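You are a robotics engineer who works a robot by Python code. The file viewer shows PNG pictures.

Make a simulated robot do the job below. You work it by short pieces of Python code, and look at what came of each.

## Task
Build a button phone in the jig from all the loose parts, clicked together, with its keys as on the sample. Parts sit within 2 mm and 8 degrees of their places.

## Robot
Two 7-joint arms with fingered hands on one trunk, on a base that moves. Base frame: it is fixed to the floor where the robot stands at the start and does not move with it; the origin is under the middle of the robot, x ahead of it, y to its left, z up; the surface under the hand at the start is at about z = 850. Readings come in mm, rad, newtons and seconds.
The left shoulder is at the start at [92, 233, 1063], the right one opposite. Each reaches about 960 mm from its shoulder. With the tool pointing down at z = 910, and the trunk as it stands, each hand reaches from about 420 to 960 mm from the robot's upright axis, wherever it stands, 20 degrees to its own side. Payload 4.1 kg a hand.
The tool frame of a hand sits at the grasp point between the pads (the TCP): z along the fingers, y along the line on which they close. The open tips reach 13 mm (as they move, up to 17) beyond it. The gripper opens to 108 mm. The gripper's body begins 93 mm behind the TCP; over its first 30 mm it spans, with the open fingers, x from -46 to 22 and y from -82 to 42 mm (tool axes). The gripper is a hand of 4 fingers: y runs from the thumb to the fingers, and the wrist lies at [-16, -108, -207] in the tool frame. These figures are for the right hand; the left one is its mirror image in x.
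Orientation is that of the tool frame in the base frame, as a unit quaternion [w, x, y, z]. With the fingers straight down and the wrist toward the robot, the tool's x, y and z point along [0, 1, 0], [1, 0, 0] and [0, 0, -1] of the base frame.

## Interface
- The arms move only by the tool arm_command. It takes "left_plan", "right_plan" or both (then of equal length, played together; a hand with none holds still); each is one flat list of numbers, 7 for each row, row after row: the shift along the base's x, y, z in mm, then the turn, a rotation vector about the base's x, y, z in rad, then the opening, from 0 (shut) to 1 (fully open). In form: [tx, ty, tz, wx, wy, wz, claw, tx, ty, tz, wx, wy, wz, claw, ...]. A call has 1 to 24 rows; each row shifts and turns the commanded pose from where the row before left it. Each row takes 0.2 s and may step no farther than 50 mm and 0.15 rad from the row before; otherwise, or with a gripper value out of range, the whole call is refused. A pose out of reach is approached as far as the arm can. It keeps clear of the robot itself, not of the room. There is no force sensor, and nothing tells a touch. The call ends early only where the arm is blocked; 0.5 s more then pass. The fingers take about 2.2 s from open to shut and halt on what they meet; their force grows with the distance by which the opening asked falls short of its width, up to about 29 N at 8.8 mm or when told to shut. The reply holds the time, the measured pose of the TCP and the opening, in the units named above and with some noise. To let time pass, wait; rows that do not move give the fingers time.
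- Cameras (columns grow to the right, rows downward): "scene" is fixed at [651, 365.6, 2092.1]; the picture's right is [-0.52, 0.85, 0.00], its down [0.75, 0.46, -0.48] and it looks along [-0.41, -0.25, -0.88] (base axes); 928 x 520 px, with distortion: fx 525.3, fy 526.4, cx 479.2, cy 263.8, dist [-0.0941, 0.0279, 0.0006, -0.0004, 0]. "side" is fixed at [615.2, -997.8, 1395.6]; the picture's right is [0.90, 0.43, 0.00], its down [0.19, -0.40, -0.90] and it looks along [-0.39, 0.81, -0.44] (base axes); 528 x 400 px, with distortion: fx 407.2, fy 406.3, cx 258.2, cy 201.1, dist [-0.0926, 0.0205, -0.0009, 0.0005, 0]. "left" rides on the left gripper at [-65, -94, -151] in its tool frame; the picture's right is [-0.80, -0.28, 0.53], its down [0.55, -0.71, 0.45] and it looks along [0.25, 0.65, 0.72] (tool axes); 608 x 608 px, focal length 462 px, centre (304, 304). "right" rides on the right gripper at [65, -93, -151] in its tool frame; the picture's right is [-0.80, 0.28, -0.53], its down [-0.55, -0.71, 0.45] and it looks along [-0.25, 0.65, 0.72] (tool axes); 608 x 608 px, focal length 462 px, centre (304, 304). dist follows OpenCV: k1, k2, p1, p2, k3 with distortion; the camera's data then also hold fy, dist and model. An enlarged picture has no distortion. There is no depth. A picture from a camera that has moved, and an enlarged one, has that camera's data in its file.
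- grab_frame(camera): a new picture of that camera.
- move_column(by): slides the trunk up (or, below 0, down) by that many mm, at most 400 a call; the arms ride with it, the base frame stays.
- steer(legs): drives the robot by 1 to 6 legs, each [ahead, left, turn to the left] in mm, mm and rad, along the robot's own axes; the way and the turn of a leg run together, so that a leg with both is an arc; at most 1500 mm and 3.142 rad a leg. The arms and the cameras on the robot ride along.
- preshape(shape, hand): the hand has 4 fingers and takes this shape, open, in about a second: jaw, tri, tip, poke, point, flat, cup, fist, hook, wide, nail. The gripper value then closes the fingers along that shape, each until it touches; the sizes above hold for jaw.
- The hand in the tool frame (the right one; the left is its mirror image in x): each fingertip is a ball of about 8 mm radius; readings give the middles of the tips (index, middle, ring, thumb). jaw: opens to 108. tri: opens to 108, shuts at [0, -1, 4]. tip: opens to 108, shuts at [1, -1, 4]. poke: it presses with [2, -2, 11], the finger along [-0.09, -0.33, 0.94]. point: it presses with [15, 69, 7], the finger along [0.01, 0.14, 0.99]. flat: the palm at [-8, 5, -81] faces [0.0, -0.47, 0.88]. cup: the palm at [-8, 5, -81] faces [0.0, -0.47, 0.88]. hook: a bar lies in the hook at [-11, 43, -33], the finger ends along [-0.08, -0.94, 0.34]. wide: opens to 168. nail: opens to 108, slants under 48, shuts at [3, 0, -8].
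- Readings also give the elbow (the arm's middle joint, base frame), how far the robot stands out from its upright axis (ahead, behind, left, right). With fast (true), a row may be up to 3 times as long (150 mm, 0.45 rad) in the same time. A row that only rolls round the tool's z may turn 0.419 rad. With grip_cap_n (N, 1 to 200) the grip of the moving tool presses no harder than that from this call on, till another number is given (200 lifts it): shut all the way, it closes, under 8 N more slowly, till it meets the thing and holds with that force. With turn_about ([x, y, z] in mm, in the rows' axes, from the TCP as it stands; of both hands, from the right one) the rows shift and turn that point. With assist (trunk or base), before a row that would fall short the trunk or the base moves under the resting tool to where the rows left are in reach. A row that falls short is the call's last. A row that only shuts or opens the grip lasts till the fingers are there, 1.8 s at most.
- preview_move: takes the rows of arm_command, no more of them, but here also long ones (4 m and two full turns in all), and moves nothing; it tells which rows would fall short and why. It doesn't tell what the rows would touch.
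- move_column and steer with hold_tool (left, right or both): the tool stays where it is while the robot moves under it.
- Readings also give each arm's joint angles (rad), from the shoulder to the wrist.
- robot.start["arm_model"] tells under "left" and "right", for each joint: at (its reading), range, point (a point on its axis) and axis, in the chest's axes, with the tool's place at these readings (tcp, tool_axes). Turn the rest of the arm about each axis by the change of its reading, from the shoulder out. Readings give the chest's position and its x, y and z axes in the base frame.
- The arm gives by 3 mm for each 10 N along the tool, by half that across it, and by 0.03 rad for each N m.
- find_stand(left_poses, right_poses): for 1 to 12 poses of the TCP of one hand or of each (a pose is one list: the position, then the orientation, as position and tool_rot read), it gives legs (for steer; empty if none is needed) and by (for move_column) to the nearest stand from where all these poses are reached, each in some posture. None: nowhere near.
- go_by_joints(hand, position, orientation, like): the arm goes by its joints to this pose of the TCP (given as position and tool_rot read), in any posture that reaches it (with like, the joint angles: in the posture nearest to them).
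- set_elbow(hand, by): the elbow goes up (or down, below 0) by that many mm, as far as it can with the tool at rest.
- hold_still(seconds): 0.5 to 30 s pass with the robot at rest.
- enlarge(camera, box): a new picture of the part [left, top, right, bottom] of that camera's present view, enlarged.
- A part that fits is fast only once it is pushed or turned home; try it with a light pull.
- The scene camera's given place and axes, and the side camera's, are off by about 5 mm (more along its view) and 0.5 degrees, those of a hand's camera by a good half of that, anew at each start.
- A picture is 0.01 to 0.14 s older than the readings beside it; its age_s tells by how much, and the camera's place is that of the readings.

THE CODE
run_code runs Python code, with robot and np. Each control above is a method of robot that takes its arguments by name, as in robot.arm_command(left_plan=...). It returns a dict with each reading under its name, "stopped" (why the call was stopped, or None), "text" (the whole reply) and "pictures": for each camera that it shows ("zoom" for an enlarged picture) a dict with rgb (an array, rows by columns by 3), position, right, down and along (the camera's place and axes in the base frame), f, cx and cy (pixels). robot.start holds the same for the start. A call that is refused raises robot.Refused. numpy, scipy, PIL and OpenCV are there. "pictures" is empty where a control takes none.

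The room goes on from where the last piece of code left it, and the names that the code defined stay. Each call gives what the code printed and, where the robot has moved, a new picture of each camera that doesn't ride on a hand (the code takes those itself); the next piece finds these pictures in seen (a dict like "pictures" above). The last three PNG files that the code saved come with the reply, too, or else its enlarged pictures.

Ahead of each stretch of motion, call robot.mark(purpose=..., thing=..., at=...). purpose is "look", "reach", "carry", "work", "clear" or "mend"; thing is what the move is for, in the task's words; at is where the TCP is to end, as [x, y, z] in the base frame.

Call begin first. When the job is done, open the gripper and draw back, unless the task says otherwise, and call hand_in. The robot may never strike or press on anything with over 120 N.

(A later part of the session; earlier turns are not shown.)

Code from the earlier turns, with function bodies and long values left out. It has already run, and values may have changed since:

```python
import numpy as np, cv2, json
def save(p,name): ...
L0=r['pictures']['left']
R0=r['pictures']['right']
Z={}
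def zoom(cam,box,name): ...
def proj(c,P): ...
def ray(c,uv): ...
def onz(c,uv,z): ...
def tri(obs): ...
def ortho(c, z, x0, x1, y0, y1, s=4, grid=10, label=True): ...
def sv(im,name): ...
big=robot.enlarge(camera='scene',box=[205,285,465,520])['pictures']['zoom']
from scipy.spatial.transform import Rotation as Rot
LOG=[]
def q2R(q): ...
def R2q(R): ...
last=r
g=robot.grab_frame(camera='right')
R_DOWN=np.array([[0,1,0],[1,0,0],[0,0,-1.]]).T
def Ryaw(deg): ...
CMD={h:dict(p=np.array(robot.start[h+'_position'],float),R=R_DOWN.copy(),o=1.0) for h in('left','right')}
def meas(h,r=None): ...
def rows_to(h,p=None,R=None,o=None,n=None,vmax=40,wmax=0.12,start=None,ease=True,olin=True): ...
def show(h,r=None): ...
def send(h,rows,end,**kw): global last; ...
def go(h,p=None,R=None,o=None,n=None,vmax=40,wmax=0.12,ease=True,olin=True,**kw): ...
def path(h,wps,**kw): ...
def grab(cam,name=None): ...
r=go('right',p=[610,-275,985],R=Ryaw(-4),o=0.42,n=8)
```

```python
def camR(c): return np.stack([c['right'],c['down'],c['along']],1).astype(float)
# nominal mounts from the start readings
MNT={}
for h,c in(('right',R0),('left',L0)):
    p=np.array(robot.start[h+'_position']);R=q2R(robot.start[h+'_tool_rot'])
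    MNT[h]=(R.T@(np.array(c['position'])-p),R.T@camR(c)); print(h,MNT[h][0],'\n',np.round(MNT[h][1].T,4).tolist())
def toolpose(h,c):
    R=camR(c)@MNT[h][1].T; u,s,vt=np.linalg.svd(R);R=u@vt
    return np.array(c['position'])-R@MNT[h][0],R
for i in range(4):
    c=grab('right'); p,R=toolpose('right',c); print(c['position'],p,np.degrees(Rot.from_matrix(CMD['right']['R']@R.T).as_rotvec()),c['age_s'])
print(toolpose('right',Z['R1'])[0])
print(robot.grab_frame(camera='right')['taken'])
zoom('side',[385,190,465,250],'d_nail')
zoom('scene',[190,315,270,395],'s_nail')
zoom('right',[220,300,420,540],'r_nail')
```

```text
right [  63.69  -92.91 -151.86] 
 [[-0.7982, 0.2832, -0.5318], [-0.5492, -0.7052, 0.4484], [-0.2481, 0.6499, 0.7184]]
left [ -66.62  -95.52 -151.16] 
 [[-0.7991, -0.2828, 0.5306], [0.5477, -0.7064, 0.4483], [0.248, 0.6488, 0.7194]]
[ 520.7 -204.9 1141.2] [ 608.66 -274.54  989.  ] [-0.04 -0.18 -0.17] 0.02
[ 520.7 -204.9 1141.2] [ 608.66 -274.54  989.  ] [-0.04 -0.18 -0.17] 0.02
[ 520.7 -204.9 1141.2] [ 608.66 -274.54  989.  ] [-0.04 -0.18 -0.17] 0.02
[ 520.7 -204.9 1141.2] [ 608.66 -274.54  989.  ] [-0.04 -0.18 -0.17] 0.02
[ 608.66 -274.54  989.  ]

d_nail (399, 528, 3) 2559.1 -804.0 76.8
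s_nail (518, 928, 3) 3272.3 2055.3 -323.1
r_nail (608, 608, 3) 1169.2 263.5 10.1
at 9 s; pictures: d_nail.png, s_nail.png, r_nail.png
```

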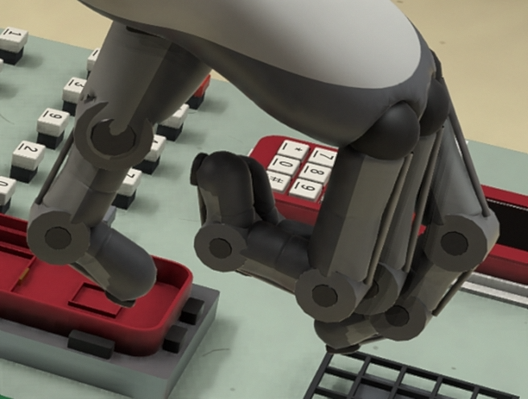

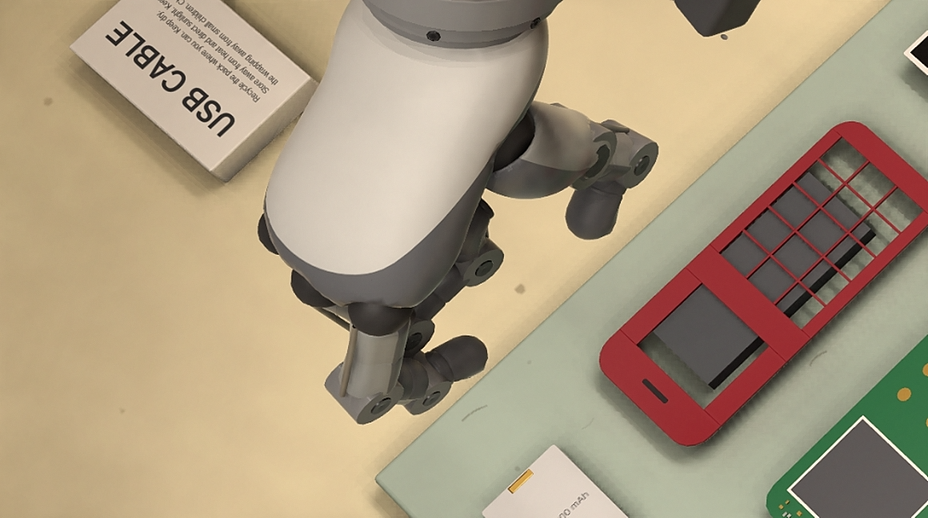

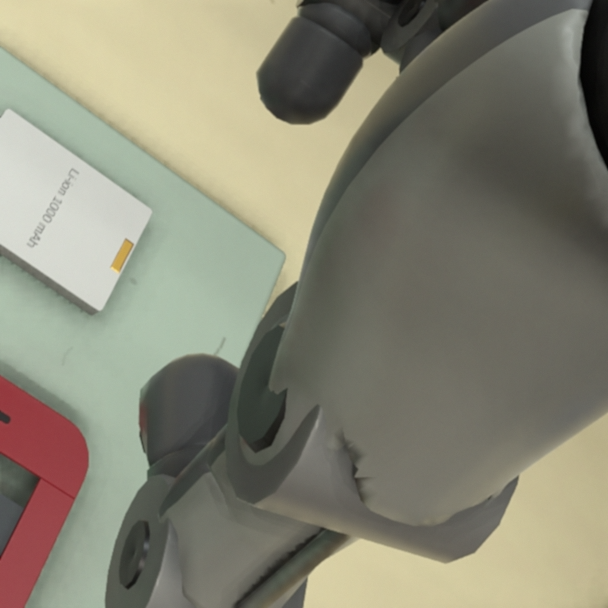

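```python
def wait(s=0.5,h='right'):
    global last
    last=robot.hold_still(seconds=s); show(h); return last
wait(0.5)
c=grab('right'); print(c['position'],toolpose('right',c)[0])
print(last['right_joint angles'])
pv=robot.preview_move(right_plan=[60,0,-90,0,0,0,0.42]); print(pv['text'])
```

```text
right t 9.1 pos [ 610.  -276.8  989.4] cmd-meas [ 0.   1.8 -4.4] rot err(deg) [-0.08 -0.08 -0.03] open 45.1 tips [0.5, 30.1, -8.3] [-2.1, -31.4, -9.4] stopped None
[ 521.  -204.5 1141. ] [ 608.88 -274.11  988.74]
[1.185, 1.248, -0.618, 1.843, -1.918, 1.599, -2.311]
every row is in reach
right fingertips at the last pose, as now bent (base frame): [[699.0, -276.0, 905.0], [664.0, -285.0, 948.0], [660.0, -302.0, 957.0], [638.0, -275.0, 906.0]]
at 9 s; pictures: scene, side
```

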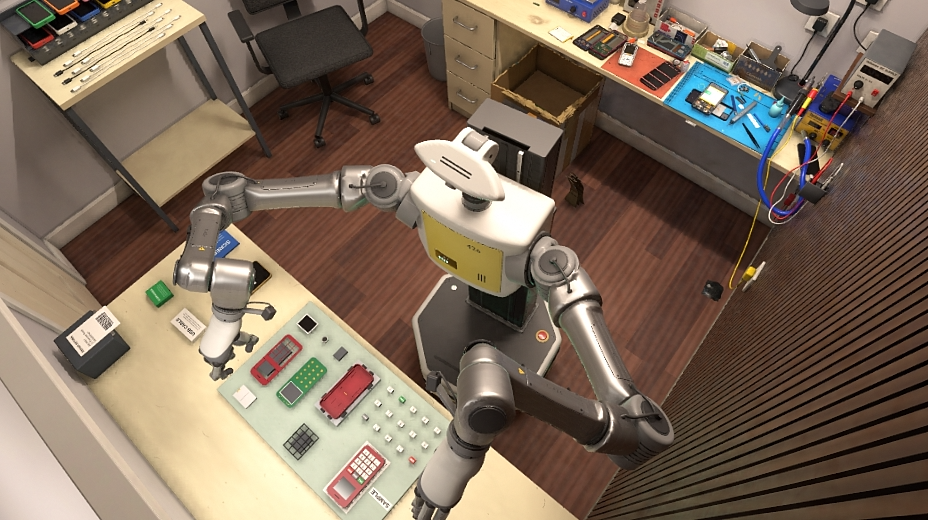

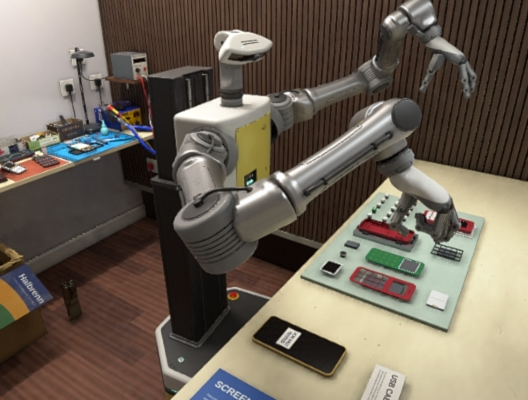

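```python
SIZE={'scene':(928,520),'side':(528,400),'left':(608,608),'right':(608,608)}
def enl(cam,box): return robot.enlarge(camera=cam,box=[int(round(b)) for b in box])['pictures']['zoom']
def tiles(cam,box,zf=6,ov=0.12):
    W,H=SIZE[cam]; w,h=W/zf,H/zf
    nx=max(1,int(np.ceil((box[2]-box[0]-w)/(w*(1-ov))))+1); ny=max(1,int(np.ceil((box[3]-box[1]-h)/(h*(1-ov))))+1)
    out=[]
    for x in (np.linspace(box[0],box[2]-w,nx) if nx>1 else [(box[0]+box[2]-w)/2]):
        for y in (np.linspace(box[1],box[3]-h,ny) if ny>1 else [(box[1]+box[3]-h)/2]):
            x=min(max(x,0),W-w); y=min(max(y,0),H-h)
            out.append(enl(cam,[x,y,x+w,y+h]))
    return out
class View:
    def __init__(s,cam,pics):
        s.cam=cam; s.pics=sorted(pics,key=lambda p:p['f']); s.p0=np.array(pics[0]['position'],float); R=camR(pics[0]); u,_,vt=np.linalg.svd(R); s.R0=u@vt
        s.p=s.p0.copy(); s.R=s.R0.copy(); s.f=s.pics[-1]['f']
    def norm(s,P,p=None,R=None):
        d=(np.asarray(P,float)-(s.p if p is None else p))@(s.R if R is None else R); return d[...,:2]/d[...,2:3]
    def ray(s,n):
        n=np.asarray(n,float); d=np.concatenate([n,np.ones(n.shape[:-1]+(1,))],-1)@s.R.T; return d/np.linalg.norm(d,axis=-1,keepdims=True)
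    def onz(s,n,z):
        d=s.ray(n); return s.p+d*((z-s.p[2])/d[...,2])[...,None]
    def sample(s,n):
        sh=n.shape[:-1]; n2=n.reshape(sh[0],-1,2); out=np.zeros(n2.shape[:-1]+(3,),np.float32)
        for c in s.pics:
            H,W=c['rgb'].shape[:2]
            u=(n2[...,0]*c['f']+c['cx']-PIXOFF).astype(np.float32); v=(n2[...,1]*c.get('fy',c['f'])+c['cy']-PIXOFF).astype(np.float32)
            m=(u>2)&(u<W-3)&(v>2)&(v<H-3)
            if m.any():
                if 'flt' not in c: c['flt']=c['rgb'].astype(np.float32)
                im=cv2.remap(c['flt'],u,v,cv2.INTER_CUBIC); out[m]=im[m]
        return out.reshape(sh+(3,))
PIXOFF=0.5
YAW=-7.6; ORG=np.array([531.,-75.])
def m2w(u,v,z):
    u,v,z=np.broadcast_arrays(np.asarray(u,float),np.asarray(v,float),np.asarray(z,float)); c,s=np.cos(np.radians(YAW)),np.sin(np.radians(YAW))
    return np.stack([ORG[0]+c*u-s*v,ORG[1]+s*u+c*v,z],-1)
def w2m(P):
    P=np.asarray(P,float); c,s=np.cos(np.radians(YAW)),np.sin(np.radians(YAW)); x=P[...,0]-ORG[0];y=P[...,1]-ORG[1]
    return np.stack([c*x+s*y,-s*x+c*y,P[...,2]],-1)
def orthom(V,z,u0,u1,v0,v1,s=4,grid=10,raw=False,gain=1.0):
    H=int(round((u1-u0)*s));W=int(round((v1-v0)*s))
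    U=u1-(np.arange(H)+.5)/s; Vv=v1-(np.arange(W)+.5)/s
    im=V.sample(V.norm(m2w(U[:,None],Vv[None,:],z)))
    if raw: return im
    im=np.clip(im*gain,0,255).astype(np.uint8).copy()
    if grid:
        for x in np.arange(np.ceil(u0/grid)*grid,u1,grid):
            v=int((u1-x)*s); cv2.line(im,(0,v),(8,v),(0,0,255),1); cv2.putText(im,'%g'%x,(9,v+4),0,0.35,(0,0,255),1)
        for y in np.arange(np.ceil(v0/grid)*grid,v1,grid):
            u=int((v1-y)*s); cv2.line(im,(u,0),(u,8),(0,0,255),1); cv2.putText(im,'%g'%y,(u-10,19),0,0.35,(0,0,255),1)
    return im
VS=View('scene',[Z['big']]+tiles('scene',[212,295,452,520]))
dt=tiles('side',[296,188,492,334])
VD=View('side',[Z[k] for k in('d_1','d_2','d_3','d_jig','d_keys','d_sample','d_bat')]+[t for t in dt])
VD0=View('side',[Z[k] for k in('d_1','d_2','d_3','d_jig','d_keys','d_sample','d_bat')])
VR0=View('right',[R0]+[Z[k] for k in('r_cover','r_grid','r_board')])
VR1=View('right',[grab('right')]+tiles('right',[0,160,330,608],zf=3)); VR1.read=meas('right')
VR0.read=meas('right',robot.start)
VL0=View('left',[grab('left')]+tiles('left',[400,200,608,608],zf=3)); VL0.read=meas('left')
print([ (t['f'],t['rgb'].shape) for t in VS.pics][:3],len(VS.pics),len(dt))
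sv(orthom(VS,858,-110,230,-270,260,2.4,20),'a.png')
sv(np.hstack([orthom(VR0,858,-20,230,-270,40,2.2,20),orthom(VR1,858,-20,230,-270,40,2.2,20)]),'b.png')
sv(orthom(VD0,858,-110,230,-270,260,2.4,20),'c.png')
```

```text
[(1108.2, (518, 928, 3)), (2852.6, (518, 928, 3)), (2920.9, (518, 928, 3))] 7 9
at 9 s; pictures: a.png, b.png, c.png
```

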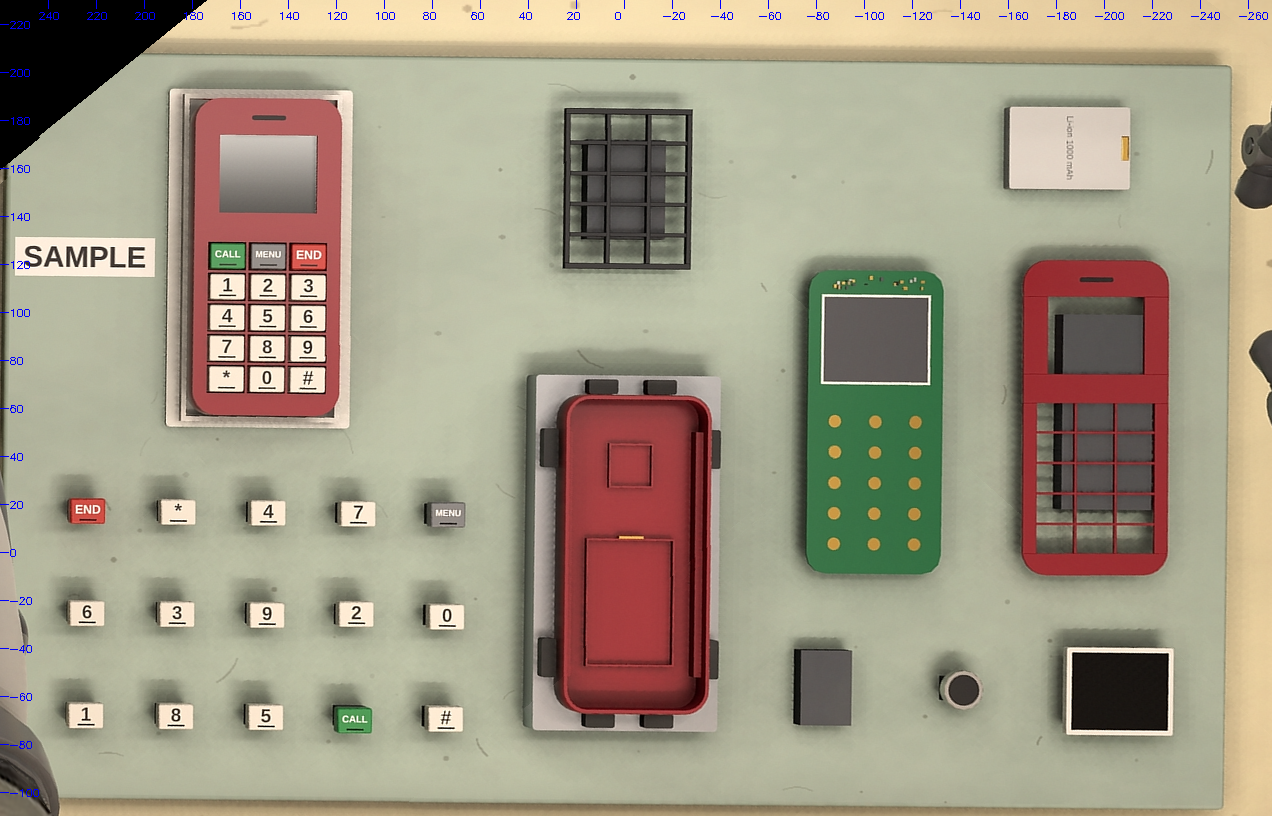

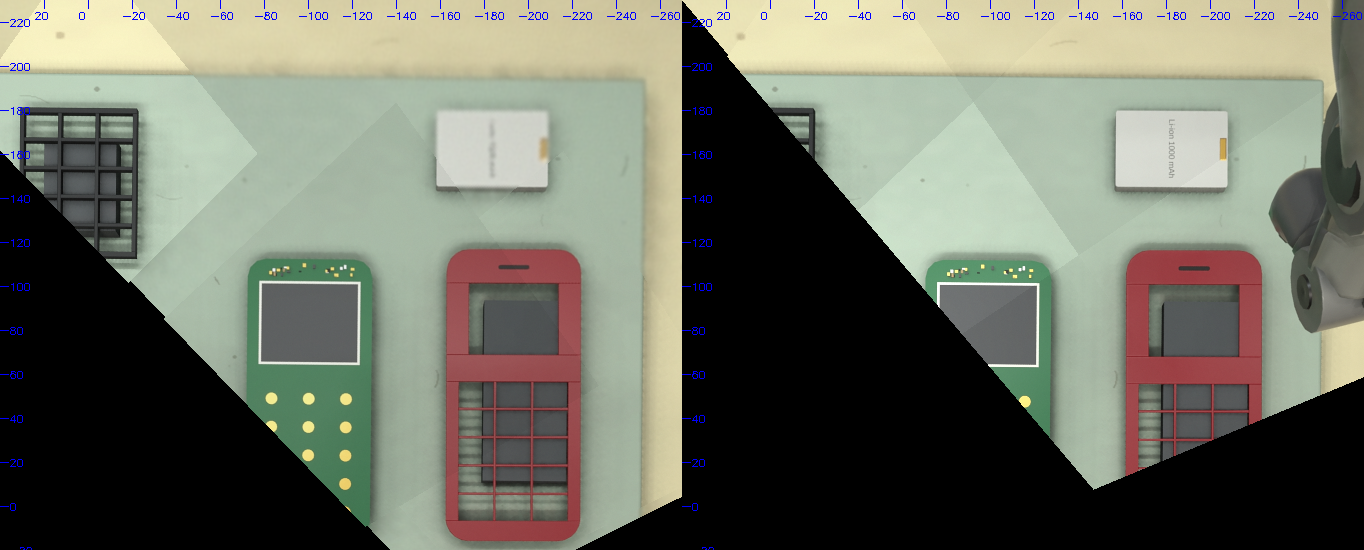

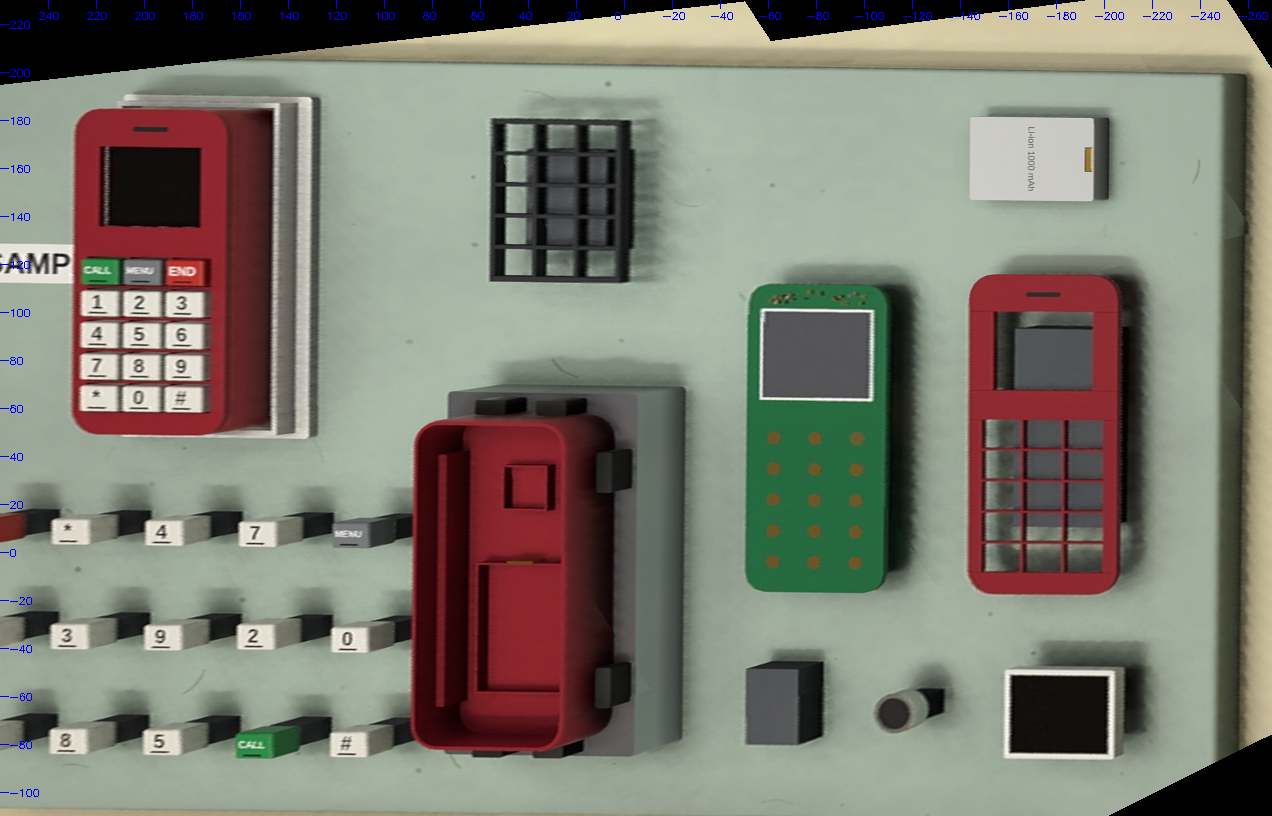

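```python
from scipy.optimize import least_squares
from scipy import ndimage as ndi
def hp(im,s,sig=3.0,lo=0.25):
    g=np.log(im+15.0)
    return np.stack([cv2.GaussianBlur(g[...,k],(0,0),max(lo*s,0.5))-cv2.GaussianBlur(g[...,k],(0,0),sig*s) for k in range(3)],-1)
def match(Vref,V,P,rad=4,srch=8,s=6,off=(0,0),sig=2.5):
    u,v,z=w2m(P); m=4
    a=orthom(Vref,z,u-rad-m,u+rad+m,v-rad-m,v+rad+m,s,raw=True)
    u2,v2=u+off[0],v+off[1]; R=rad+srch+m
    b=orthom(V,z,u2-R,u2+R,v2-R,v2+R,s,raw=True)
    k=int(m*s); c=b.shape[0]//2; w=int((rad+1)*s)
    if (b[c-w:c+w,c-w:c+w].sum(-1)==0).any(): return None
    a=hp(a,s,sig)[k:-k,k:-k]; b=hp(b,s,sig)[k:-k,k:-k]
    res=cv2.matchTemplate(b,a,cv2.TM_CCOEFF_NORMED); _,mx,_,(j,i)=cv2.minMaxLoc(res)
    if i in(0,res.shape[0]-1) or j in(0,res.shape[1]-1): return None
    di=0.5*(res[i-1,j]-res[i+1,j])/(res[i-1,j]-2*res[i,j]+res[i+1,j]); dj=0.5*(res[i,j-1]-res[i,j+1])/(res[i,j-1]-2*res[i,j]+res[i,j+1])
    du=-(i+di-(res.shape[0]-1)/2)/s; dv=-(j+dj-(res.shape[1]-1)/2)/s
    return V.norm(m2w(u2+du,v2+dv,z)),mx,(u2+du-u,v2+dv-v)
FE={}
def addf(name,u,v,z,rad,grp,z0=858): 
    n=VS.norm(m2w(u,v,z0)); FE[name]=dict(n=n,P=VS.onz(n,z),rad=rad,grp=grp,obs={})
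for i,(u,v,r) in enumerate([(198,-3.5,3),(156.5,-70.5,3),(91.5,31,3),(-3,213,3),(-20.5,-159.5,3),(-87,87,3),(-15,145,3),(162,-244,6),(80,15,7),(-49,165,7),(111,-57,4),(-80,60,5),(131.5,63,3),(123,230,7),(123,212,7),(123,242,6)]): addf('mat%d'%i,u,v,858,r,'mat')
for i in range(5):
    for j in range(3): addf('dot%d%d'%(i,j),54.5-12.7*i,-87.5-16.75*j+0.1*i,869,4.5,'board')
for i,(u,v) in enumerate([(107,-82.5),(107,-127.5),(70.5,-82),(70,-127)]): addf('bo%d'%i,u,v,869,3,'board')
addf('slot',113.6,-196.5,869,6,'cover')
addf('bat1',168,-186,864,9,'bat'); addf('bat2',168,-208,864,3,'bat')
KEYS=[['END','*','4','7','MENU'],['6','3','9','2','0'],['1','8','5','CALL','#']]
KUV=[[(17.5,223.5),(17.3,186),(16.8,148.5),(16.3,110.8),(16,73.2)],[(-25,224),(-25.3,186.3),(-25.6,148.7),(-25.6,111.5),(-26.3,73.8)],[(-67.5,224.3),(-68,186.7),(-68.3,149.3),(-69.3,112.3),(-69,74.4)]]
for a,b in zip(KEYS,KUV):
    for k,(u,v) in zip(a,b): addf('key'+k,u,v,875,4,'key')
addf('spk',-57.5,-141.5,873,5,'spk'); addf('sslot',181,148,884,6,'scover')
for i,(u,v) in enumerate([(111,165.5),(111,131.7),(72.5,166),(72.5,132.3),(98,149)]): addf('sk%d'%i,u,v,886,4,'skey')
VIEWS={'D':VD0,'R0':VR0,'R1':VR1,'L0':VL0}
def matchall(vn,srch,off=(0,0),thr=0.6,names=None,verbose=True):
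    V=VIEWS[vn]; out=[]
    for k,f in FE.items():
        if names and not names(k): continue
        f['obs'].pop(vn,None)
        m=match(VS,V,f['P'],f['rad'],srch,off=off)
        if m and m[1]>thr: f['obs'][vn]=m[0]; out.append('%s %.2f (%.2f,%.2f)'%(k,m[1],*m[2]))
    if verbose: print(vn,'; '.join(out))
matchall('D',6,(-4,0)); matchall('R0',5,(-8,0)); matchall('R1',5,(-8,0)); matchall('L0',9,(-6,0))
```

```text
code15:5: RuntimeWarning: invalid value encountered in log
  g=np.log(im+15.0)
D mat3 0.61 (-3.51,-1.35); mat7 0.98 (-4.02,5.48); mat8 0.61 (-6.38,5.62); dot00 0.76 (-3.68,3.38); dot01 0.81 (-3.69,3.30); dot02 0.84 (-3.66,2.76); dot10 0.76 (-3.70,3.52); dot11 0.81 (-3.62,3.29); dot12 0.83 (-3.64,2.90); dot20 0.76 (-3.61,3.51); dot21 0.80 (-3.68,3.23); dot22 0.84 (-3.76,2.97); dot30 0.77 (-3.71,3.42); dot31 0.79 (-3.73,3.17); dot32 0.83 (-3.81,2.93); dot40 0.77 (-3.74,3.43); dot41 0.80 (-3.80,3.18); dot42 0.83 (-3.87,2.90); bo0 0.84 (-3.40,3.20); bo1 0.90 (-3.51,2.31); bo2 0.92 (-3.60,3.43); bo3 0.88 (-3.75,2.37); slot 0.97 (-3.69,1.30); bat1 0.95 (-3.59,4.82); bat2 0.80 (-5.28,4.90); keyMENU 0.89 (-3.12,4.13); keyCALL 0.84 (-3.44,4.88); spk 0.84 (-3.68,-0.18)
R0 mat0 0.99 (-8.40,-0.47); mat1 0.83 (-8.14,-0.32); mat4 0.96 (-7.26,-0.22); mat7 0.79 (-8.13,0.20); mat10 0.95 (-7.90,-0.29); dot00 0.93 (-8.40,-1.91); dot01 0.91 (-8.32,-1.63); dot02 0.90 (-8.31,-1.51); dot11 0.92 (-8.11,-1.68); dot12 0.92 (-8.10,-1.57); dot22 0.94 (-8.03,-1.58); bo0 0.96 (-8.90,-1.86); bo1 0.97 (-8.88,-1.54); bo2 0.96 (-8.61,-1.93); bo3 0.96 (-8.59,-1.56); slot 0.94 (-8.86,-1.20); bat1 0.76 (-8.49,-0.42); bat2 0.86 (-8.28,-0.09)
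R1 mat0 0.84 (-8.36,1.16); mat1 0.99 (-8.28,1.45); bo0 0.94 (-8.94,-0.38); bo1 0.97 (-8.92,0.03); bo3 0.98 (-8.54,-0.02); slot 0.97 (-8.90,0.72); bat1 0.94 (-8.69,1.25); bat2 0.93 (-9.20,1.53)
L0 mat13 0.98 (-7.03,-7.55); mat14 0.98 (-7.05,-7.59); mat15 0.98 (-7.04,-7.54)
at 9 s; pictures: none, as the robot has not moved
```

```python
p,R=meas('right')
tips=np.array(last['right_fingertips'])@R.T+p
sc=seen['side']
def zoomat(cam,P,half,name=None,c=None):
    c=c or grab(cam); uv=proj(c,P); W,H=SIZE[cam]; a=W/H
    b=[uv[0]-half*a,uv[1]-half,uv[0]+half*a,uv[1]+half]
    z=enl(cam,b)
    if name: Z[name]=z; save(z,name+'.png')
    return z
a=zoomat('side',tips[3],14);b=zoomat('side',tips[0],14)
print(a['f'],proj(a,tips[3]),proj(b,tips[0]))
sv(np.clip(np.hstack([a['rgb'],b['rgb']])*1.8,0,255).astype(np.uint8),'a.png')
```

```text
5580.9 [258.61 196.86] [259.7  196.54]
at 9 s; pictures: a.png
```

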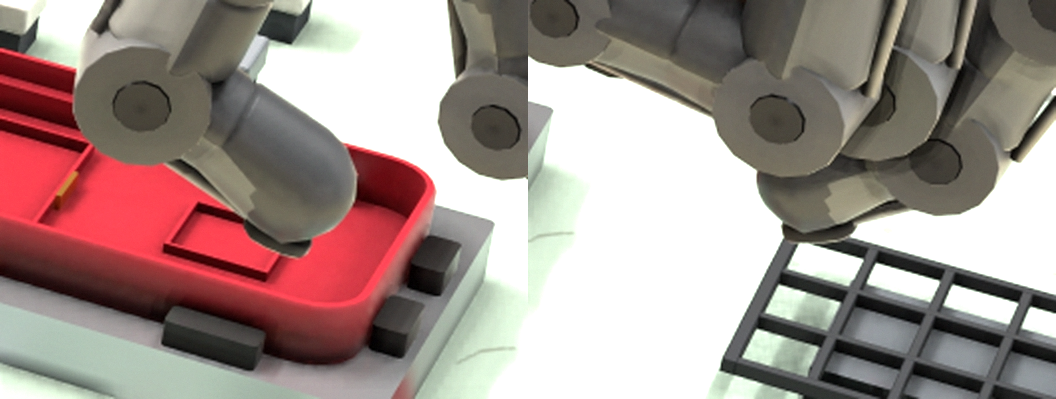

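```python
def preview(h,wps):
    c=CMD[h]; rows=[]
    for p,R in wps:
        rows+=list(np.array(p)-c['p'])+list(Rot.from_matrix(R@c['R'].T).as_rotvec())+[0.6]; c=dict(p=np.array(p,float),R=R)
    t=robot.preview_move(**{h+'_plan':[float(x) for x in rows]})['text']; print(h,'->',t,'\n')
preview('right',[([668,-277,900],Ryaw(-97.6)),([668,-277,866],Ryaw(-97.6)),([600,-170,930],Ryaw(-50)),([508,-70,880],Ryaw(-7.6))])
preview('right',[([565,-180,900],Ryaw(-97.6)),([565,-180,870],Ryaw(-97.6)),([525,-72,885],Ryaw(-97.6))])
preview('right',[([565,-180,900],Ryaw(82.4)),([565,-180,870],Ryaw(82.4)),([525,-72,885],Ryaw(82.4))])
preview('left',[([668,-277,900],Ryaw(-97.6)),([668,-277,866],Ryaw(-97.6)),([600,-170,930],Ryaw(-50)),([508,-70,880],Ryaw(-7.6))])
preview('left',[([565,-180,900],Ryaw(-97.6)),([555,-272,870],Ryaw(-97.6)),([525,-72,885],Ryaw(-97.6)),([490,160,875],Ryaw(-97.6)),([490,160,875],Ryaw(-7.6)),([445,-200,875],Ryaw(-7.6))])
preview('right',[([490,160,875],Ryaw(-7.6)),([575,150,875],Ryaw(-7.6)),([445,-265,875],Ryaw(-7.6))])
```

```text
right -> every row is in reach
right fingertips at the last pose, as now bent (base frame): [[537.0, -73.0, 890.0], [502.0, -79.0, 933.0], [496.0, -96.0, 942.0], [476.0, -68.0, 891.0]] 

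right -> every row is in reach
right fingertips at the last pose, as now bent (base frame): [[521.0, -102.0, 895.0], [515.0, -67.0, 938.0], [498.0, -62.0, 947.0], [526.0, -41.0, 896.0]] 

right -> right hand would fall short: row 1, 2, 3 (row 1: joint 7 at its end (1 is at the shoulder); short by 71.0 mm and 0.785 rad; another posture of the arm reaches the last pose; with assist the robot looks for a place from which the rows are in reach)
right fingertips at the last pose, as now bent (base frame): [[527.0, -42.0, 895.0], [533.0, -77.0, 938.0], [550.0, -83.0, 947.0], [522.0, -103.0, 896.0]] 

left -> every row is in reach
left fingertips at the last pose, as now bent (base frame): [[566.0, -88.0, 877.0], [569.0, -69.0, 877.0], [572.0, -51.0, 881.0], [447.0, -56.0, 879.0]] 

left -> left hand would fall short: row 5, 6 (row 5: joint 3, 4 at its end (1 is at the shoulder); short by 1.0 mm and 0.419 rad; another posture of the arm reaches the last pose; with assist the robot looks for a place from which the rows are in reach)
left fingertips at the last pose, as now bent (base frame): [[503.0, -218.0, 872.0], [506.0, -199.0, 872.0], [509.0, -181.0, 876.0], [384.0, -186.0, 874.0]] 

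right -> every row is in reach
right fingertips at the last pose, as now bent (base frame): [[474.0, -268.0, 885.0], [439.0, -274.0, 928.0], [433.0, -291.0, 937.0], [413.0, -263.0, 886.0]]
at 9 s; pictures: scene, side
```

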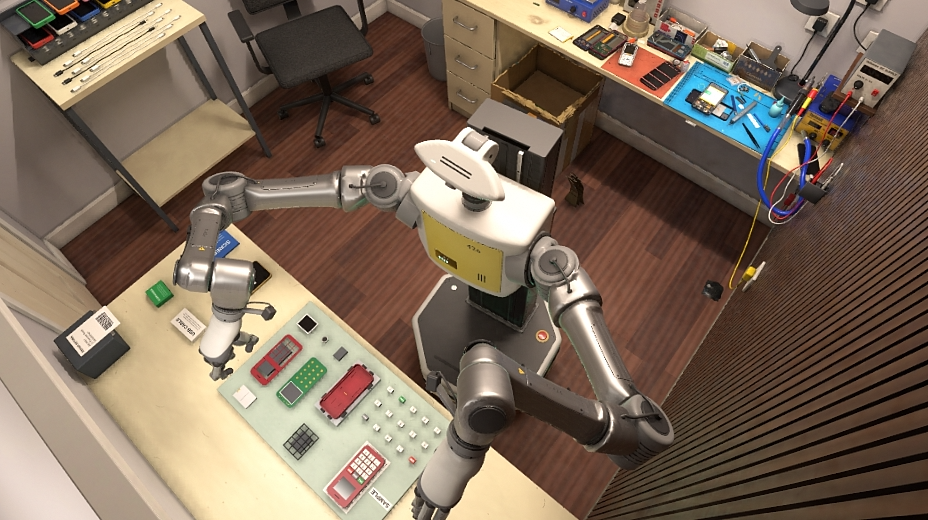

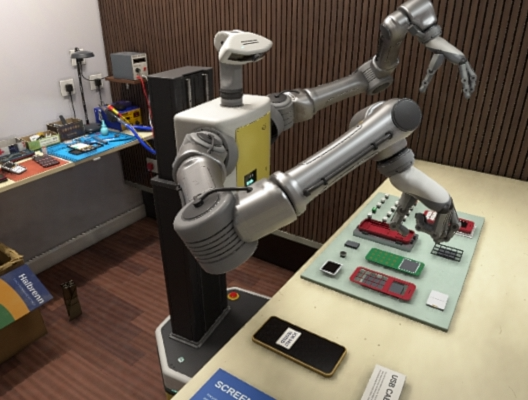

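```python
robot.mark(purpose='reach',thing='battery',at=[665,-277,866])
last=robot.preshape(shape='tip',hand='right'); CMD['right']['o']=1.0
CMD['right']['p']=np.array([609.2,-274.8,986.7])
r=go('right',p=[665,-277,925],R=Ryaw(-97.9),o=0.58,n=14)
print(r['text'])
def handview(h,box=None,zf=3,extra=()):
    pics=[grab(h)]+(tiles(h,box,zf=zf) if box else [])
    V=View(h,pics); V.read=meas(h); V.tips=np.array(last[h+'_fingertips']); V.open=last[h+'_opening']; V.cmd=dict(CMD[h]); V.joints=last[h+'_joint angles']; return V
VR2=handview('right',[0,0,608,608],3); save(VR2.pics[0],'a.png')
```

```text
right t 13.5 pos [ 665.3 -275.9  925.6] cmd-meas [-0.3 -1.1 -0.6] rot err(deg) [ 0.11 -0.01  0.01] open 64.5 tips [-0.2, 38.8, 2.8] [-4.0, -38.7, 2.6] stopped None
t: 13.5
left_position: [596.0, 262.9, 1170.6]
left_tool_rot: [-0.001, 0.708, 0.707, 0.0]
left_opening: 107.6
left_shape: jaw
left_fingertips: [[-9.1, 61.7, 4.6], [10.2, 61.6, 3.7], [28.1, 61.3, -0.2], [6.6, -60.8, 2.5]]
left_joint angles: [1.511, 1.194, -0.599, 1.983, 1.454, -1.876, 1.051]
left_elbow: [350.2, 506.0, 1158.9]
right_position: [665.3, -275.9, 925.6]
right_tool_rot: [0.001, 0.998, -0.069, 0.0]
right_opening: 64.5
right_shape: tip
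right_fingertips: [[-0.2, 38.8, 2.8], [-8.9, -4.2, -50.6], [-26.9, -8.1, -60.1], [-4.0, -38.7, 2.6]]
right_joint angles: [1.782, 0.892, -1.665, 1.262, -1.641, 1.918, -0.826]
right_elbow: [415.5, -389.9, 1190.8]
right joints allow a turn about the tool's z of: [4.014, -2.094]
trunk travel left (down, up): [-550.0, 390.0]
robot x, y, heading: [-1.5, 1.1, -0.0]
stands out: [763.0, 289.0, 585.0, 474.0]
chest position: [4.8, 0.3, 1043.5]
chest axes: [[1.0, 0.0, -0.0046], [0.0, 1.0, -0.0003], [0.0046, 0.0003, 1.0]]
at 13 s; pictures: scene, side, a.png
```

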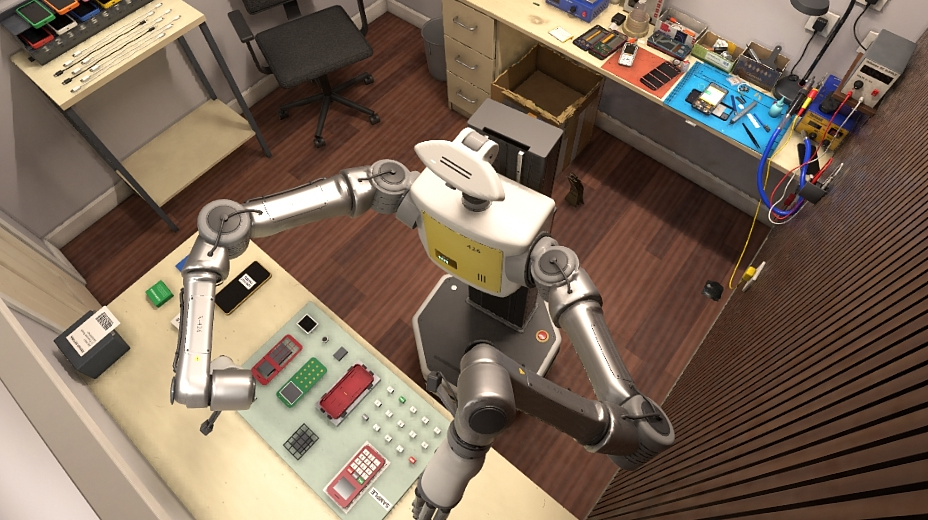

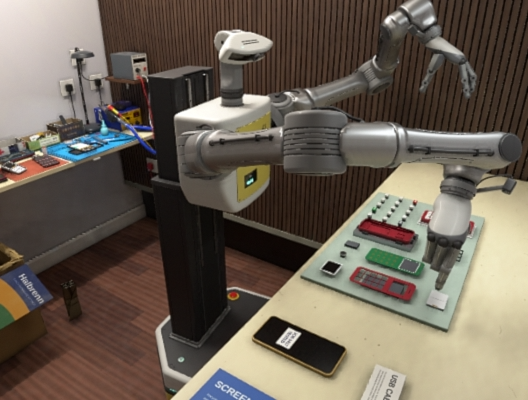

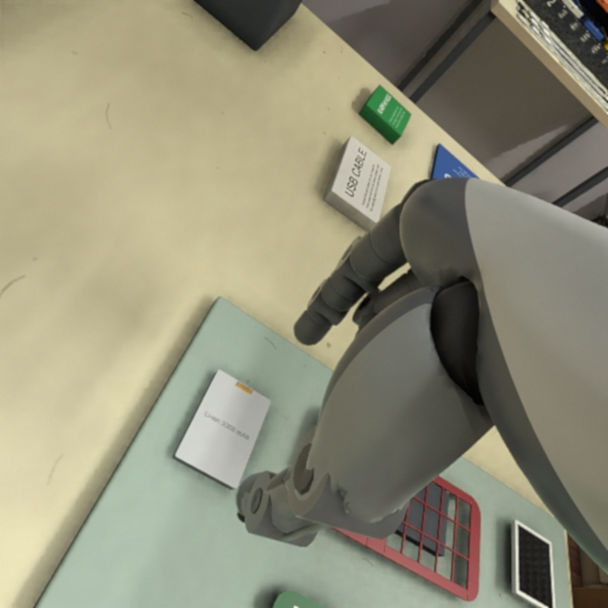

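```python
for V in(VR0,VR1,VR2):
    p,R=V.read; print(R.T@(V.p0-p), np.degrees(Rot.from_matrix((R.T@V.R0)@MNT['right'][1].T).as_rotvec()))
def hp(im,s,sig=3.0,lo=0.25):
    g=np.log(np.clip(im,0,None)+15.0)
    return np.stack([cv2.GaussianBlur(g[...,k],(0,0),max(lo*s,0.5))-cv2.GaussianBlur(g[...,k],(0,0),sig*s) for k in range(3)],-1)
VS2=View('scene',tiles('scene',[60,215,300,520],zf=5))
sv(orthom(VS2,848,-120,420,-520,60,1.8,20),'a.png')
sv(orthom(VR2,858,-120,420,-520,60,1.8,20),'b.png')
```

```text
[  63.69  -92.91 -151.86] [-0. -0. -0.]
[  66.17  -94.02 -151.37] [ 0.14 -0.04 -0.14]
[  66.48  -92.53 -150.68] [ 0.07 -0.06  0.15]
at 13 s; pictures: a.png, b.png
```

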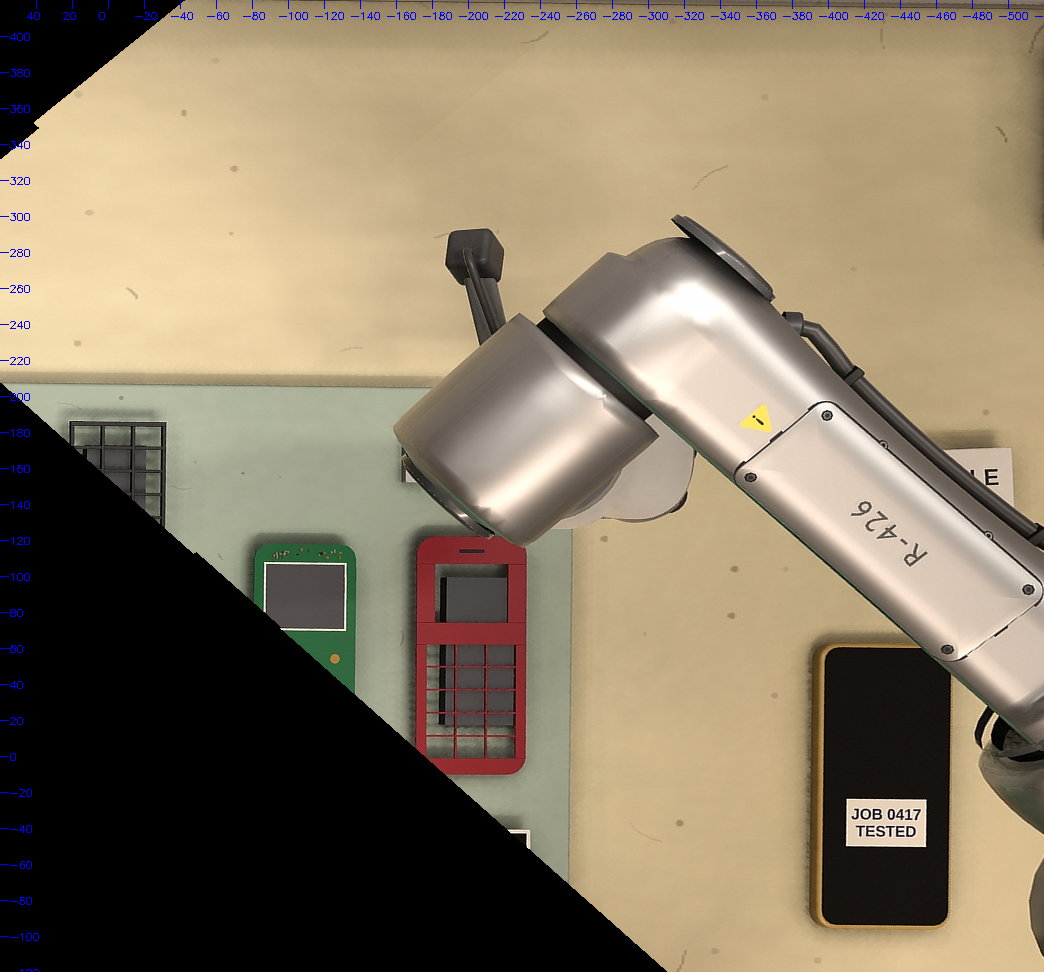

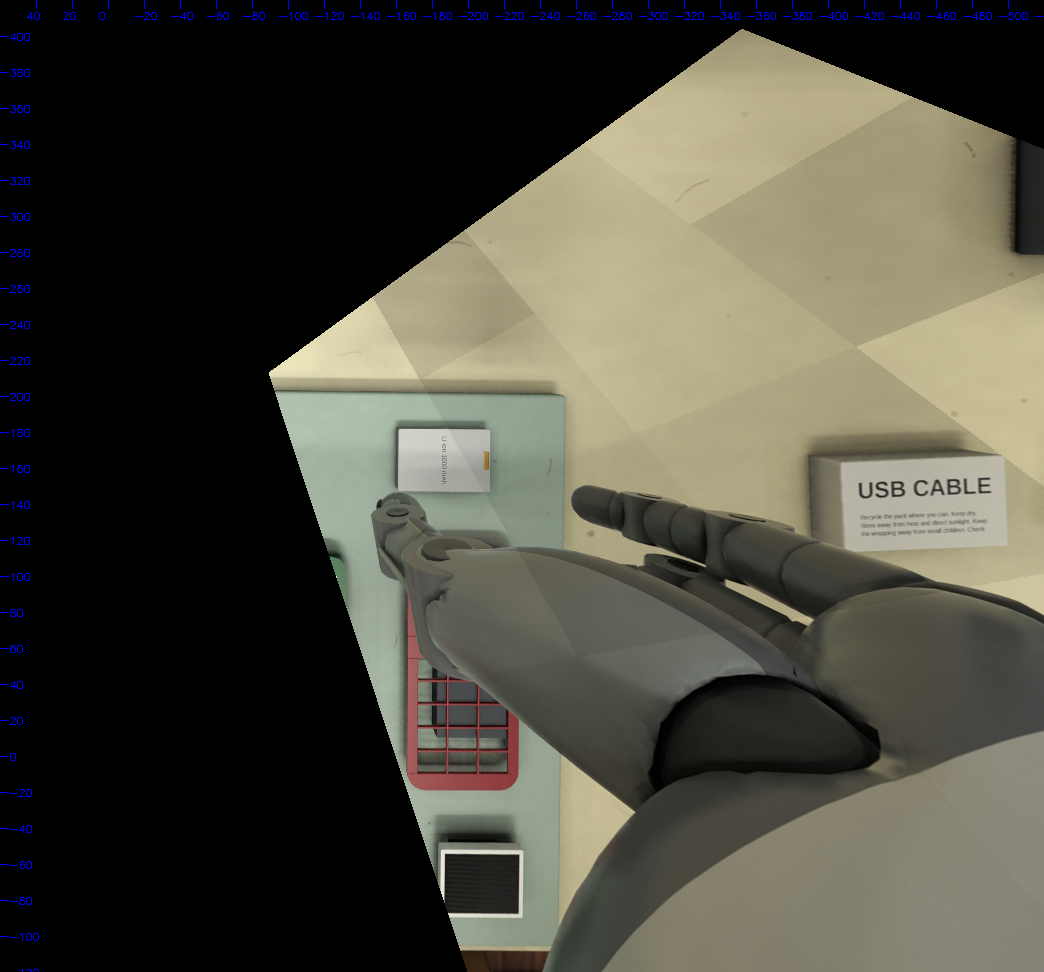

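```python
def _sample(s,n):
    sh=n.shape[:-1]; n2=n.reshape(sh[0],-1,2); out=np.zeros(n2.shape[:-1]+(3,),np.float32); done=np.zeros(n2.shape[:-1],bool)
    cand=[]
    for c in s.pics:
        H,W=c['rgb'].shape[:2]
        u=(n2[...,0]*c['f']+c['cx']-PIXOFF).astype(np.float32); v=(n2[...,1]*c.get('fy',c['f'])+c['cy']-PIXOFF).astype(np.float32)
        m=(u>1.5)&(u<W-2.5)&(v>1.5)&(v<H-2.5)
        if m.any(): cand.append((round(np.log(c['f'])/0.3),m.mean(),c,u,v,m))
    cand.sort(key=lambda t:(-t[0],-t[1]))
    for _,_,c,u,v,m in cand:
        mm=m&~done
        if not mm.any(): continue
        im=cv2.remap(c['rgb'].astype(np.float32),u,v,cv2.INTER_CUBIC)
        ov=m&done
        if ov.sum()>20: im=im*((out[ov].mean(0)+1)/(im[ov].mean(0)+1))
        out[mm]=im[mm]; done|=mm
    return out.reshape(sh+(3,))
View.sample=_sample
for V in [VS,VD0,VR0,VR1,VR2,VL0,VS2]:
    for c in V.pics: c.pop('flt',None)
def addf(name,u,v,z,rad,grp,z0=858,ref=None,refname='S'):
    ref=ref or VS
    n=ref.norm(m2w(u,v,z0)); FE[name]=dict(n=n,P=ref.onz(n,z),rad=rad,grp=grp,obs={},ref=ref,refname=refname)
for f in FE.values(): f['ref']=VS; f['refname']='S'
for i,(u,v,r) in enumerate([(230,17,4),(258,-13,5),(327,-70,4),(358,-42,4),(323,-333,11),(346,-496,6),(400,-236,9),(226,-135,8),(302,10,4),(104,-347,4),(-37,-317,4)]): addf('tab%d'%i,u,v,846,r,'tab',848,VS2)
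for i,(u,v) in enumerate([(50,-175.3),(37,-175),(24.5,-175),(12,-175)]): pass
for i,u in enumerate([50,37.3,24.6,12]):
    for j,v in enumerate([-188,-204.5]): addf('cx%d%d'%(i,j),u,v,868,2.0,'cover')
for i,(u,v) in enumerate([(-40,-184),(-40,-228),(-76,-184),(-76,-228)]): addf('dc%d'%i,u,v,870,2.0,'disp')
addf('mat16',168.5,-214.5,858,1.6,'mat')
VIEWS['R2']=VR2; VIEWS['D']=VD0
def matchall(vn,srch,off=(0,0),thr=0.6,names=None,verbose=True):
    V=VIEWS[vn]; out=[]
    for k,f in FE.items():
        if names and not names(k): continue
        if f.get('gone') and vn not in f['gone']: continue
        if f['refname']==vn: continue
        f['obs'].pop(vn,None)
        d=(f['P']-V.p)@V.R
        if d[2]<20: continue
        m=match(f['ref'],V,f['P'],f['rad'],srch,off=off)
        if m and m[1]>thr: f['obs'][vn]=m[0]; out.append('%s %.2f (%.2f,%.2f)'%(k,m[1],*m[2]))
    if verbose: print(vn,'; '.join(out),'\n')
matchall('D',5,(-4,3)); matchall('R0',4,(-8,0)); matchall('R1',4,(-8,0)); matchall('L0',9,(-6,-5)); matchall('R2',5,(-5,-1))
```

```text
D mat2 0.64 (-7.14,-1.52); mat3 0.62 (-3.58,-1.53); mat4 0.96 (-5.06,7.01); mat7 0.98 (-3.98,5.36); mat8 0.60 (-6.38,6.05); dot00 0.76 (-3.73,3.43); dot01 0.80 (-3.82,3.20); dot02 0.82 (-3.68,2.51); dot10 0.76 (-3.79,3.41); dot11 0.80 (-3.88,3.20); dot12 0.81 (-3.85,2.77); dot20 0.75 (-3.89,3.45); dot21 0.80 (-3.94,3.14); dot22 0.83 (-3.99,2.88); dot30 0.76 (-3.95,3.37); dot31 0.79 (-3.98,3.10); dot32 0.83 (-4.01,2.95); dot40 0.77 (-3.98,3.38); dot41 0.79 (-3.99,3.21); dot42 0.83 (-4.04,2.92); bo0 0.82 (-3.22,3.12); bo1 0.87 (-3.43,2.21); bo2 0.88 (-3.65,3.48); bo3 0.87 (-3.68,2.17); slot 0.98 (-3.62,0.97); bat1 0.95 (-3.59,4.82); bat2 0.80 (-5.28,4.90); keyEND 0.81 (-2.77,7.21); key* 0.92 (-2.87,6.29); key4 0.92 (-2.98,5.55); key7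 0.93 (-3.02,5.09); keyMENU 0.88 (-3.17,4.37); key6 0.88 (-3.03,7.08); key3 0.88 (-3.05,6.33); key9 0.89 (-3.13,5.63); key2 0.94 (-3.23,4.84); key0 0.90 (-3.33,4.33); key1 0.90 (-3.25,7.20); key8 0.86 (-3.31,6.38); key5 0.91 (-3.39,5.56); keyCALL 0.84 (-3.44,4.88); key# 0.92 (-3.53,4.09); spk 0.84 (-3.74,-0.18); sk1 0.81 (-0.65,5.56); sk3 0.67 (-0.53,5.46); cx00 0.74 (-4.09,1.20); cx01 0.76 (-4.11,0.94); cx10 0.75 (-4.12,1.17); cx11 0.74 (-4.24,1.01); cx20 0.74 (-4.34,1.28); cx21 0.75 (-4.28,0.94); cx30 0.87 (-3.99,1.88); cx31 0.88 (-4.20,1.62); dc0 0.97 (-4.69,3.14); dc1 0.89 (-4.80,2.18); dc2 0.95 (-4.91,3.41); dc3 0.91 (-4.76,2.75) 

R0 mat0 0.99 (-8.40,-0.47); mat1 0.88 (-8.13,-0.34); mat4 0.96 (-7.43,-0.20); mat7 0.78 (-8.34,0.12); mat10 0.98 (-8.02,-0.29); dot00 0.94 (-8.45,-1.85); dot01 0.91 (-8.46,-1.73); dot02 0.91 (-8.44,-1.65); dot11 0.92 (-8.35,-1.76); dot12 0.93 (-8.34,-1.66); dot22 0.94 (-8.26,-1.67); bo0 0.96 (-8.90,-1.86); bo1 0.97 (-8.88,-1.54); bo2 0.94 (-8.65,-1.88); bo3 0.97 (-8.62,-1.62); slot 0.94 (-8.91,-1.23); bat1 0.76 (-8.49,-0.42); bat2 0.86 (-8.27,-0.09); tab0 0.99 (-7.54,0.99); tab1 0.88 (-7.58,1.08); tab2 0.93 (-7.66,0.99); tab3 0.91 (-7.74,1.11); tab7 0.65 (-7.40,1.00); tab8 0.93 (-7.71,1.03); cx00 0.71 (-5.40,3.77); cx01 0.61 (-8.06,-0.58); cx10 0.73 (-5.13,3.84); cx20 0.77 (-7.99,3.88); cx30 0.80 (-11.33,-1.09); cx31 0.82 (-11.50,-1.05); mat16 0.70 (-6.04,-0.73) 

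R1 mat0 0.85 (-8.37,1.17); mat1 0.99 (-8.29,1.45); bo0 0.94 (-8.94,-0.38); bo1 0.97 (-8.92,0.03); bo3 0.97 (-8.58,-0.08); slot 0.97 (-8.95,0.65); bat1 0.94 (-8.69,1.25); bat2 0.93 (-9.31,1.53); tab0 0.98 (-7.44,3.08); tab1 0.99 (-7.39,3.04); tab2 0.99 (-7.28,2.86); tab3 0.94 (-7.22,3.10); tab7 0.90 (-7.35,2.37); tab8 0.96 (-7.35,3.22); cx00 0.66 (-8.09,0.83); cx01 0.72 (-8.09,0.93); cx10 0.65 (-8.02,0.76); mat16 0.81 (-8.03,2.04) 

L0 mat13 0.98 (-7.03,-7.55); mat14 0.98 (-7.04,-7.59); mat15 0.98 (-7.04,-7.53) 

R2 mat7 0.97 (-2.37,-1.07); bat1 0.90 (-1.88,-1.42); bat2 0.95 (-2.48,-1.04); tab4 0.97 (-2.99,-1.87); tab5 0.97 (-3.12,-2.33); tab7 0.91 (-2.96,-1.20); cx00 0.78 (-5.22,-1.18); cx01 0.79 (-5.09,-0.94); cx10 0.77 (-3.74,-1.19); cx11 0.79 (-7.27,-0.89); cx20 0.74 (-4.97,-1.20); cx21 0.79 (-4.96,-0.97); dc0 0.67 (-1.93,-0.98); mat16 0.77 (-5.49,0.11)
at 13 s; pictures: none, as the robot has not moved
```

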